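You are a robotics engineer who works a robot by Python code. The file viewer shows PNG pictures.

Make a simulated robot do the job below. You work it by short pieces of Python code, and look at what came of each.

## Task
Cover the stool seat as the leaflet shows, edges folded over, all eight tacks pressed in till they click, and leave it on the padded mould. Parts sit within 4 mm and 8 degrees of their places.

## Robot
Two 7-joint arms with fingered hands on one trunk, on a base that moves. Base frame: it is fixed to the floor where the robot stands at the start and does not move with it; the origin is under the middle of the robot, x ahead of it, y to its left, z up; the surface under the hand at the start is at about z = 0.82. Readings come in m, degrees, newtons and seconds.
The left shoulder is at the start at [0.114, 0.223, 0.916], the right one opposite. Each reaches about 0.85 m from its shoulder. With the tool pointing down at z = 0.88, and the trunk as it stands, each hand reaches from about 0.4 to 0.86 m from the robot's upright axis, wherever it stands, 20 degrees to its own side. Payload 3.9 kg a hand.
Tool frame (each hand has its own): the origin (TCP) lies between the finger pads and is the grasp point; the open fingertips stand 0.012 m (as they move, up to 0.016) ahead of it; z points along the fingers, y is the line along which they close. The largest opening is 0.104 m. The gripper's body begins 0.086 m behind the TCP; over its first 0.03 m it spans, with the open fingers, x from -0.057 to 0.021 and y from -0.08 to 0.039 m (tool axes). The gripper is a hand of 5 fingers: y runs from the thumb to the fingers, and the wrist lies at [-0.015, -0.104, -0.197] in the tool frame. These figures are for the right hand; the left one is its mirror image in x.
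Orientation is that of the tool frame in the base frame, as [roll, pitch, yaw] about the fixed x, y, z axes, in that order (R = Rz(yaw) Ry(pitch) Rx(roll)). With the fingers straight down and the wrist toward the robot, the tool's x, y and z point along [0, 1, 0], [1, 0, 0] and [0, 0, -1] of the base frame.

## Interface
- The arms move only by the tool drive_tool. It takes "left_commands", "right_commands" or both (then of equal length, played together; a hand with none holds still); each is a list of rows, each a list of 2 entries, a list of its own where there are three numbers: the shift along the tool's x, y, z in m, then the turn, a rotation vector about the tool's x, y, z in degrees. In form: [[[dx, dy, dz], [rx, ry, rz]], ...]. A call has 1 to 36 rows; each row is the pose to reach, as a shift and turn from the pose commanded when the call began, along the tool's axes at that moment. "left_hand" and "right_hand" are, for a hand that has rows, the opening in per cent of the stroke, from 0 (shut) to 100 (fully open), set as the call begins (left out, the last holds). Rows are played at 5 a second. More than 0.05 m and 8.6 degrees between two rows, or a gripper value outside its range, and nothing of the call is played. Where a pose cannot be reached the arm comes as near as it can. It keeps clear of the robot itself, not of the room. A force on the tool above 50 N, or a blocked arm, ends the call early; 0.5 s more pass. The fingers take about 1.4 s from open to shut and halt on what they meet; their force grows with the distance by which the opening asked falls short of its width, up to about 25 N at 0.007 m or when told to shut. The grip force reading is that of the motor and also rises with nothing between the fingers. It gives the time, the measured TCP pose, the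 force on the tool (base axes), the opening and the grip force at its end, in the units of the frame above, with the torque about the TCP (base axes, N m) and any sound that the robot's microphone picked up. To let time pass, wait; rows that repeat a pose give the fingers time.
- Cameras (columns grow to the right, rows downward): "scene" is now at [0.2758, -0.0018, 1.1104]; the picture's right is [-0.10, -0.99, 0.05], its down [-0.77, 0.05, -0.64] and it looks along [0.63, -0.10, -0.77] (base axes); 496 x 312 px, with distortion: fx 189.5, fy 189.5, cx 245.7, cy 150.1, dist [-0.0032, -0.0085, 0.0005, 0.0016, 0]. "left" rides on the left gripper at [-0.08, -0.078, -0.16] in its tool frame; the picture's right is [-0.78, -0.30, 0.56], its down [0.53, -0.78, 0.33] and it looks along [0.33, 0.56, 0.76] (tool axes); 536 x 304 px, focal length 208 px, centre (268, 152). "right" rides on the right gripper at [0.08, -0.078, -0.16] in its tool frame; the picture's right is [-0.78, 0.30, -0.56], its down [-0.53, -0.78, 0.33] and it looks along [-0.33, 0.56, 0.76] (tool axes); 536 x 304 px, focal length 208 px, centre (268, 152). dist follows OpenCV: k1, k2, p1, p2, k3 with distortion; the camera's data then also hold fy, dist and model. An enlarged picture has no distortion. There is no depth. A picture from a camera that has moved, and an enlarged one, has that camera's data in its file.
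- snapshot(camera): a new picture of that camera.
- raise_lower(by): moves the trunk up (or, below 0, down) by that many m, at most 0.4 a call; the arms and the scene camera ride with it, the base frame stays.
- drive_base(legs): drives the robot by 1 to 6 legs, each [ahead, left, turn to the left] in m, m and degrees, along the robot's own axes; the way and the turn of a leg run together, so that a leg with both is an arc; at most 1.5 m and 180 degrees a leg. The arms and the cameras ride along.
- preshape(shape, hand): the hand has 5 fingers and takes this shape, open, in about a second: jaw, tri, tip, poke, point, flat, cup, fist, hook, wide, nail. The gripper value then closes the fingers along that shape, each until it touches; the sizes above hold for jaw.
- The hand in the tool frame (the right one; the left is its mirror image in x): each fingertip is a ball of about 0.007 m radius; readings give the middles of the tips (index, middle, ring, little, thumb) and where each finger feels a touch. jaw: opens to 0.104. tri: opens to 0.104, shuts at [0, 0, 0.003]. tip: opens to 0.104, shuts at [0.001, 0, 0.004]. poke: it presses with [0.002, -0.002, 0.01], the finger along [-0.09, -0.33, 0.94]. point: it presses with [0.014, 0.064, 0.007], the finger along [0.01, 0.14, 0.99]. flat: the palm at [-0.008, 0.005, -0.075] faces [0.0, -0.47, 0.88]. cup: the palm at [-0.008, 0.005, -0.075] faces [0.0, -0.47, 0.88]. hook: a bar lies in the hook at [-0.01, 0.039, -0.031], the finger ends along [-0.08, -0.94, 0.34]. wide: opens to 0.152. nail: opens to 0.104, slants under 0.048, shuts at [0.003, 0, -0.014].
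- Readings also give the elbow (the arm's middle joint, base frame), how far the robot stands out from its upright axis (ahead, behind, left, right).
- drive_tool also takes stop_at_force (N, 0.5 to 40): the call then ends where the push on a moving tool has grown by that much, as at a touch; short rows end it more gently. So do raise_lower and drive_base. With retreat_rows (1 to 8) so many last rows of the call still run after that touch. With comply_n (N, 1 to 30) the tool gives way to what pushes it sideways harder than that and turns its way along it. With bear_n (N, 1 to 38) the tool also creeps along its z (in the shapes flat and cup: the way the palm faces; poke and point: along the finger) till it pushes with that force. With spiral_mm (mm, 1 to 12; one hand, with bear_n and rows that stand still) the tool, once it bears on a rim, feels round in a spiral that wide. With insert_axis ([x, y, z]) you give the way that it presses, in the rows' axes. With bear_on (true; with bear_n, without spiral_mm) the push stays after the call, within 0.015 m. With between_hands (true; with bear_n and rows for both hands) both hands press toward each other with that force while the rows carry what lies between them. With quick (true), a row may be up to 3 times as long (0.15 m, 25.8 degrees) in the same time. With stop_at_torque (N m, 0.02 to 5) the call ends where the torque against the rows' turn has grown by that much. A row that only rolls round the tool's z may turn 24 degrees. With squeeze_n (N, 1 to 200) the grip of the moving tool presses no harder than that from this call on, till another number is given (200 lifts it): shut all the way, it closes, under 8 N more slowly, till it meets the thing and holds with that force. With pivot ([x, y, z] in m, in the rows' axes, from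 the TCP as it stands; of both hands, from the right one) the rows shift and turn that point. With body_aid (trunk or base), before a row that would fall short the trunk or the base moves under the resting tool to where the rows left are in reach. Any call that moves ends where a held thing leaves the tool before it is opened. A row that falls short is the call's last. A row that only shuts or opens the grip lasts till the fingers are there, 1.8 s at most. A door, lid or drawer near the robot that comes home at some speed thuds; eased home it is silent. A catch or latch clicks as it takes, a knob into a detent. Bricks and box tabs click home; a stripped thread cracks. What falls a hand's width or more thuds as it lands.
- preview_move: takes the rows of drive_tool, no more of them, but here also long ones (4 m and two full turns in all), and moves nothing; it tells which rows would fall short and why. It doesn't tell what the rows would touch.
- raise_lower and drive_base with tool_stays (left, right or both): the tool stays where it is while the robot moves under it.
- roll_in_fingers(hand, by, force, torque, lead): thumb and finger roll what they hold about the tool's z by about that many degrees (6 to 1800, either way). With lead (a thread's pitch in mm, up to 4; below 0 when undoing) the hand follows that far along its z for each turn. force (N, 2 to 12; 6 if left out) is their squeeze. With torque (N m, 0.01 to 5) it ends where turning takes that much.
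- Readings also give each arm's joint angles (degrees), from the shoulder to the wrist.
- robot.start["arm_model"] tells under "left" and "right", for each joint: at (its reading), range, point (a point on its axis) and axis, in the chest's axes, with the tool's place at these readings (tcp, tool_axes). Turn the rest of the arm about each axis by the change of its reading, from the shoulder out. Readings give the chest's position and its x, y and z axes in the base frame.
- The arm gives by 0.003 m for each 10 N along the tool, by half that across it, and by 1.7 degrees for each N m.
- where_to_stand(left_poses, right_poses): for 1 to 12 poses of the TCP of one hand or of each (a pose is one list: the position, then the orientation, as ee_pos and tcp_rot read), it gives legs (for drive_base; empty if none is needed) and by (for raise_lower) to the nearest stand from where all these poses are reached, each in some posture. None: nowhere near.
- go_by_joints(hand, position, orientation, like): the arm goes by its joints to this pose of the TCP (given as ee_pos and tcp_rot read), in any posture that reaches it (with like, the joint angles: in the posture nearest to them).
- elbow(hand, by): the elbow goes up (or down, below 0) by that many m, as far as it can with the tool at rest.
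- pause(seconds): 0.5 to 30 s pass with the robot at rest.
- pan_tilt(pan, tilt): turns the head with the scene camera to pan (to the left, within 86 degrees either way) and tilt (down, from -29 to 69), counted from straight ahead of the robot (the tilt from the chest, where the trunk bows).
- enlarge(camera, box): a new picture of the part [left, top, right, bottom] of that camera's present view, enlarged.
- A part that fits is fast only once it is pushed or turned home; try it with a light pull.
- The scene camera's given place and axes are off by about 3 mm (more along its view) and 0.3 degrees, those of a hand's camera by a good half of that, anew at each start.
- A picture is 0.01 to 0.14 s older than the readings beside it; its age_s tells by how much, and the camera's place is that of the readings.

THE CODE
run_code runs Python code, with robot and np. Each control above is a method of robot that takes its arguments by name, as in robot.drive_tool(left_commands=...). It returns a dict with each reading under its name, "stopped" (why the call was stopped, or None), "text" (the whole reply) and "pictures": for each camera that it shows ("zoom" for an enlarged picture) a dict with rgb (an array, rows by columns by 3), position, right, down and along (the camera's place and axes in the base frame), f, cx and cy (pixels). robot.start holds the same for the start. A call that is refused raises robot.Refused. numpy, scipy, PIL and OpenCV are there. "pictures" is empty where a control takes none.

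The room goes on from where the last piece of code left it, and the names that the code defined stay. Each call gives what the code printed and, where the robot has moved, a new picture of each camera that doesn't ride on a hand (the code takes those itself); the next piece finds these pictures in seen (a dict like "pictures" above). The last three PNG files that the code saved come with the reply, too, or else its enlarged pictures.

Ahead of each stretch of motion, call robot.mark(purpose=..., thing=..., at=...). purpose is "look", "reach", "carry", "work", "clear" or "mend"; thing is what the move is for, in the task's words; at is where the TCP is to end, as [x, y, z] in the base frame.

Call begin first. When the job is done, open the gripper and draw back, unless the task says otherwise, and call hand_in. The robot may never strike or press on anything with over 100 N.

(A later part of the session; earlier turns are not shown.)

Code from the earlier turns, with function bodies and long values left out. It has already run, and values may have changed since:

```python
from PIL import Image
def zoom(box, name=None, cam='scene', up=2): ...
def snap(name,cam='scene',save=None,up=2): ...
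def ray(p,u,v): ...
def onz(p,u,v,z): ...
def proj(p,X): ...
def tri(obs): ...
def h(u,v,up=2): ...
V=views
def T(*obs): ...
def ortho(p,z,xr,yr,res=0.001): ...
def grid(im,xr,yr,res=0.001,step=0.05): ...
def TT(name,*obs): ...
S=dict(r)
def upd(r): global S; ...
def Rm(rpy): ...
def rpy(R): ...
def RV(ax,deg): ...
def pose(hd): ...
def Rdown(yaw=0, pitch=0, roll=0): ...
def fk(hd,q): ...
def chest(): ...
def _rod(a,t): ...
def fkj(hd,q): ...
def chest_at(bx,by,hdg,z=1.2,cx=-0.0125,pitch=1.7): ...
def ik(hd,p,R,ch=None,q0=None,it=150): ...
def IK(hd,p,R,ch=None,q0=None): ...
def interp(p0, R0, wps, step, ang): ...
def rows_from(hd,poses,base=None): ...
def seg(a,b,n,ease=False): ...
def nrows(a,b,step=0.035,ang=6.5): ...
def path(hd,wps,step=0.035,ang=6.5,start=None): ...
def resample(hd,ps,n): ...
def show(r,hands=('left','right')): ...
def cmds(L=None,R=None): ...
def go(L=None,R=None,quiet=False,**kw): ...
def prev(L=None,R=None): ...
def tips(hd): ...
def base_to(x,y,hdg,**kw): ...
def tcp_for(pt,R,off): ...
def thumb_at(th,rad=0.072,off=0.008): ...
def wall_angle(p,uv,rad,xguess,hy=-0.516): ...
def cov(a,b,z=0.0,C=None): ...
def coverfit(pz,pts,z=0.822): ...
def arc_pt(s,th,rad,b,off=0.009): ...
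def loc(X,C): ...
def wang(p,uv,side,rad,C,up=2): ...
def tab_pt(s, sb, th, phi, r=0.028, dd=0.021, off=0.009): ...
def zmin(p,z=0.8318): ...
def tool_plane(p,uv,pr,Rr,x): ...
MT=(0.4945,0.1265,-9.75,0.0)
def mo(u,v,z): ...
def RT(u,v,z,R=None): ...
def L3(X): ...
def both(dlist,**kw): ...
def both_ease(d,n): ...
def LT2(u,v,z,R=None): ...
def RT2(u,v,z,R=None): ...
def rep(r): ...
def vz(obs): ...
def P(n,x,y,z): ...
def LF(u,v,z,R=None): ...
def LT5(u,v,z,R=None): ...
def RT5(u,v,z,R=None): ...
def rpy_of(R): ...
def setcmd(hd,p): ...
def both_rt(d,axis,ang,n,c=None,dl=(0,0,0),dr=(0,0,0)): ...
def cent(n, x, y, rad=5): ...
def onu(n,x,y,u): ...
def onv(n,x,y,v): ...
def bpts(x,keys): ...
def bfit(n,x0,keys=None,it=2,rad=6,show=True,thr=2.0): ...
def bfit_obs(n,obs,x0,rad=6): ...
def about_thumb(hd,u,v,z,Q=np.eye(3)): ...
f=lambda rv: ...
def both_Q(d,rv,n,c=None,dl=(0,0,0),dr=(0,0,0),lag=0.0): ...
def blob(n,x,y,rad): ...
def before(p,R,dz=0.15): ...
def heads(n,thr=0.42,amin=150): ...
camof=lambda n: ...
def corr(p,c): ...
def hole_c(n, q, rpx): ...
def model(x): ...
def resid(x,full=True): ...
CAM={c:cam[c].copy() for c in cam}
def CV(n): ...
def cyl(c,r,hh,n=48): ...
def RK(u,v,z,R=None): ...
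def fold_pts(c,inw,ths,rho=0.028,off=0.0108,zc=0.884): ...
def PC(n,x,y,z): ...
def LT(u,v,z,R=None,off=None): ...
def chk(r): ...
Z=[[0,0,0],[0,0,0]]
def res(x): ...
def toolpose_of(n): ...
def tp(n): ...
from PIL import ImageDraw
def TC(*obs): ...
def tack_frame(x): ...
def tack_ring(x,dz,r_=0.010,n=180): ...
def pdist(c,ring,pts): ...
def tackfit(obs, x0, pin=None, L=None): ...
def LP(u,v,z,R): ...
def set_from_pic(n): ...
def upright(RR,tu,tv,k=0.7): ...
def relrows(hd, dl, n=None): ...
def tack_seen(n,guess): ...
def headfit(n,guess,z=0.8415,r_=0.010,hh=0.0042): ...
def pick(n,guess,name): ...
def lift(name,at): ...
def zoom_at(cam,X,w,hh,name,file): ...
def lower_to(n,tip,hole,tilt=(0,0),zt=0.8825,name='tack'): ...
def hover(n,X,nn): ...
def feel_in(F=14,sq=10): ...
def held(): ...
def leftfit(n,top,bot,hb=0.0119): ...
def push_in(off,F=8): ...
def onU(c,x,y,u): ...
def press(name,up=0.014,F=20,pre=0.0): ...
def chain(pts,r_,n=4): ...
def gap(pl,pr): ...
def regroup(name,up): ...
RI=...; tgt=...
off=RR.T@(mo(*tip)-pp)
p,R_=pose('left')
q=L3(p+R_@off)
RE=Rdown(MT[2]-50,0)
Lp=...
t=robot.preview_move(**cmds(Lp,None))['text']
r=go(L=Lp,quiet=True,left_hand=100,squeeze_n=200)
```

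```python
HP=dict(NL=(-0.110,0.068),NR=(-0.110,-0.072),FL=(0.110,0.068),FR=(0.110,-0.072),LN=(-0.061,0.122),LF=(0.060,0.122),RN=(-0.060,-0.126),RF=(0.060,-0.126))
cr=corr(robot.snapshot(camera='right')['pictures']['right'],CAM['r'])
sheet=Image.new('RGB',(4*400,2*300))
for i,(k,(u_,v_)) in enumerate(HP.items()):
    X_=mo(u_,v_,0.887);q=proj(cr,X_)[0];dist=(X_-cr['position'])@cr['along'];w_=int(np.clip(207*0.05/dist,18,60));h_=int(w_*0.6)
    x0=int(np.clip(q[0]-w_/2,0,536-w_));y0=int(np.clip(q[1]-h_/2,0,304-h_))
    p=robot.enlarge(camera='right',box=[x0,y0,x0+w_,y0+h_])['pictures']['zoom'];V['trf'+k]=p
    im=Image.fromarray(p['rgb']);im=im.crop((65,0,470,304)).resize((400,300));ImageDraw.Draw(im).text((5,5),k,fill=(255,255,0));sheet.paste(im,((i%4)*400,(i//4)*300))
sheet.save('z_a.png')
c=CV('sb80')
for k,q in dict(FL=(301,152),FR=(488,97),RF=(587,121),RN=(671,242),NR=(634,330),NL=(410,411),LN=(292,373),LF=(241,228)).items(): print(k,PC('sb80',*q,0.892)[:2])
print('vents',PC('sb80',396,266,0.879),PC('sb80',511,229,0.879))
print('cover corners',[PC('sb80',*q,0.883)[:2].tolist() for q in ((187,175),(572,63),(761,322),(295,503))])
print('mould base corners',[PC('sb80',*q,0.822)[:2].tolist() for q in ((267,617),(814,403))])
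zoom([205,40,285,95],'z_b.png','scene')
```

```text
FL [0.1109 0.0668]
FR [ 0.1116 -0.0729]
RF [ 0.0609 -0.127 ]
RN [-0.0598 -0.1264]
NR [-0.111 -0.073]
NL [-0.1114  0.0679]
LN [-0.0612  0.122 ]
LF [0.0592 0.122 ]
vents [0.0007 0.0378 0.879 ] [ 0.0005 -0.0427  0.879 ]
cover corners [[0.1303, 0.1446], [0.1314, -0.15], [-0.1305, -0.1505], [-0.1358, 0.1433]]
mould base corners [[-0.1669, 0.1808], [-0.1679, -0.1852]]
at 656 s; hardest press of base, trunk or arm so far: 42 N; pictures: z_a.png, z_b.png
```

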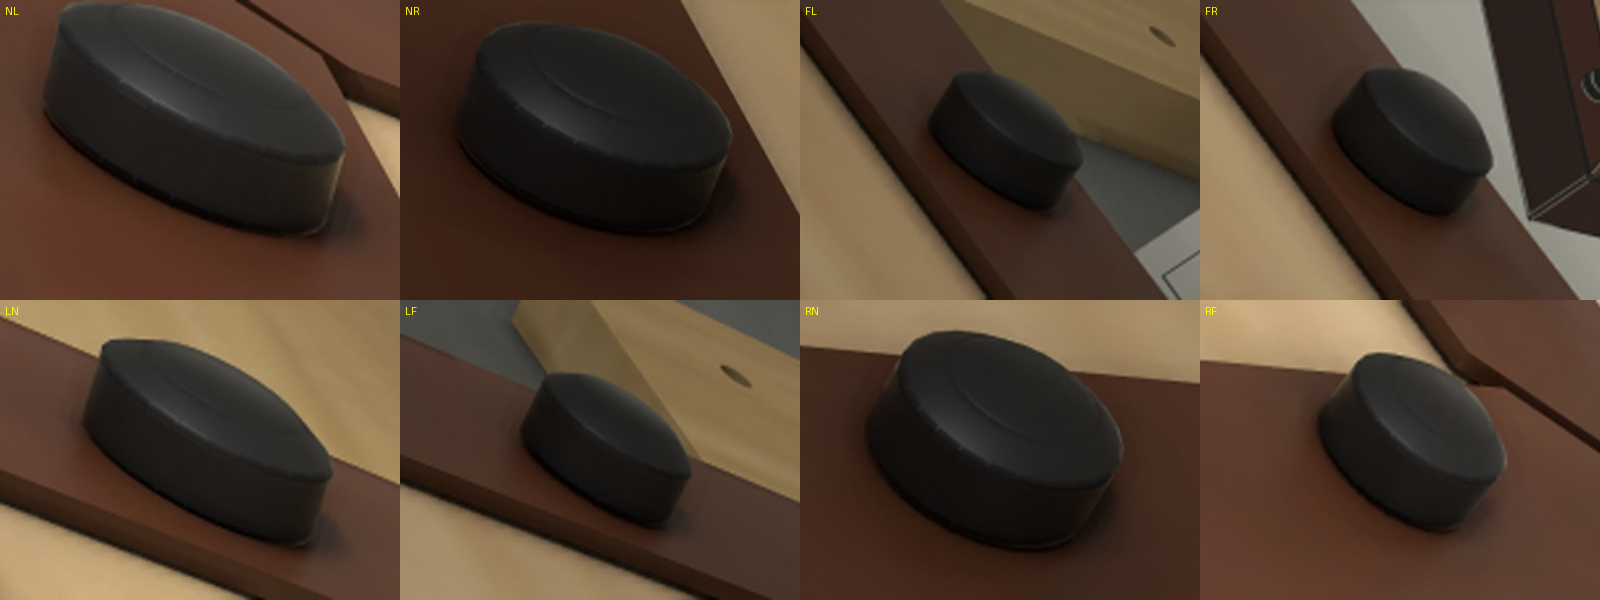

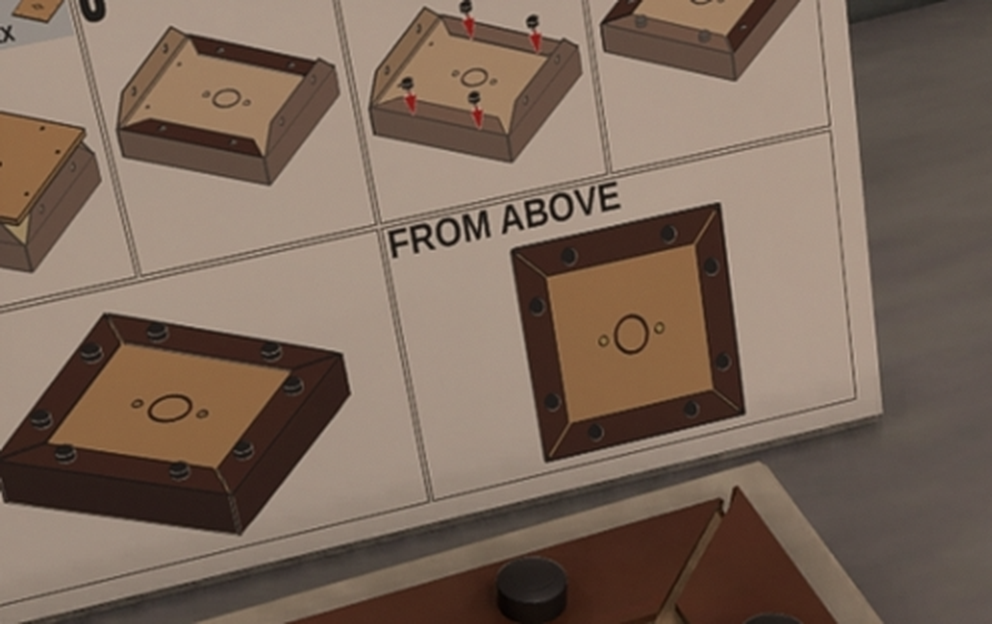

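```python
robot.mark(purpose="clear",thing="stool seat",at=list(np.round(pose('right')[0],4)))
r=upd(robot.preshape(shape='jaw',hand='right')); chk(r); print(S['right_width'],S['left_width'])
snap('sfin','scene','s_a.png',2)
```

```text
elbows z 1.0996 0.9869 clock 656.5
0.096 0.103
at 657 s; hardest press of base, trunk or arm so far: 42 N; pictures: scene, s_a.png
```

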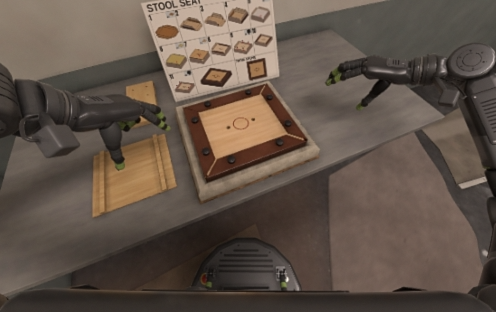

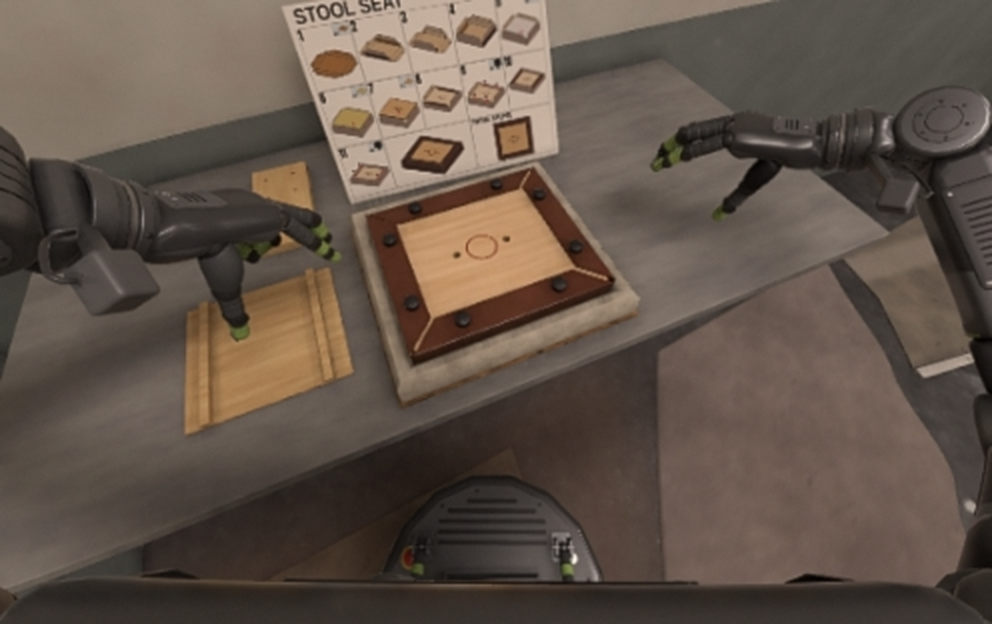

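Request:
hand_in()

```text
Handed in.
```

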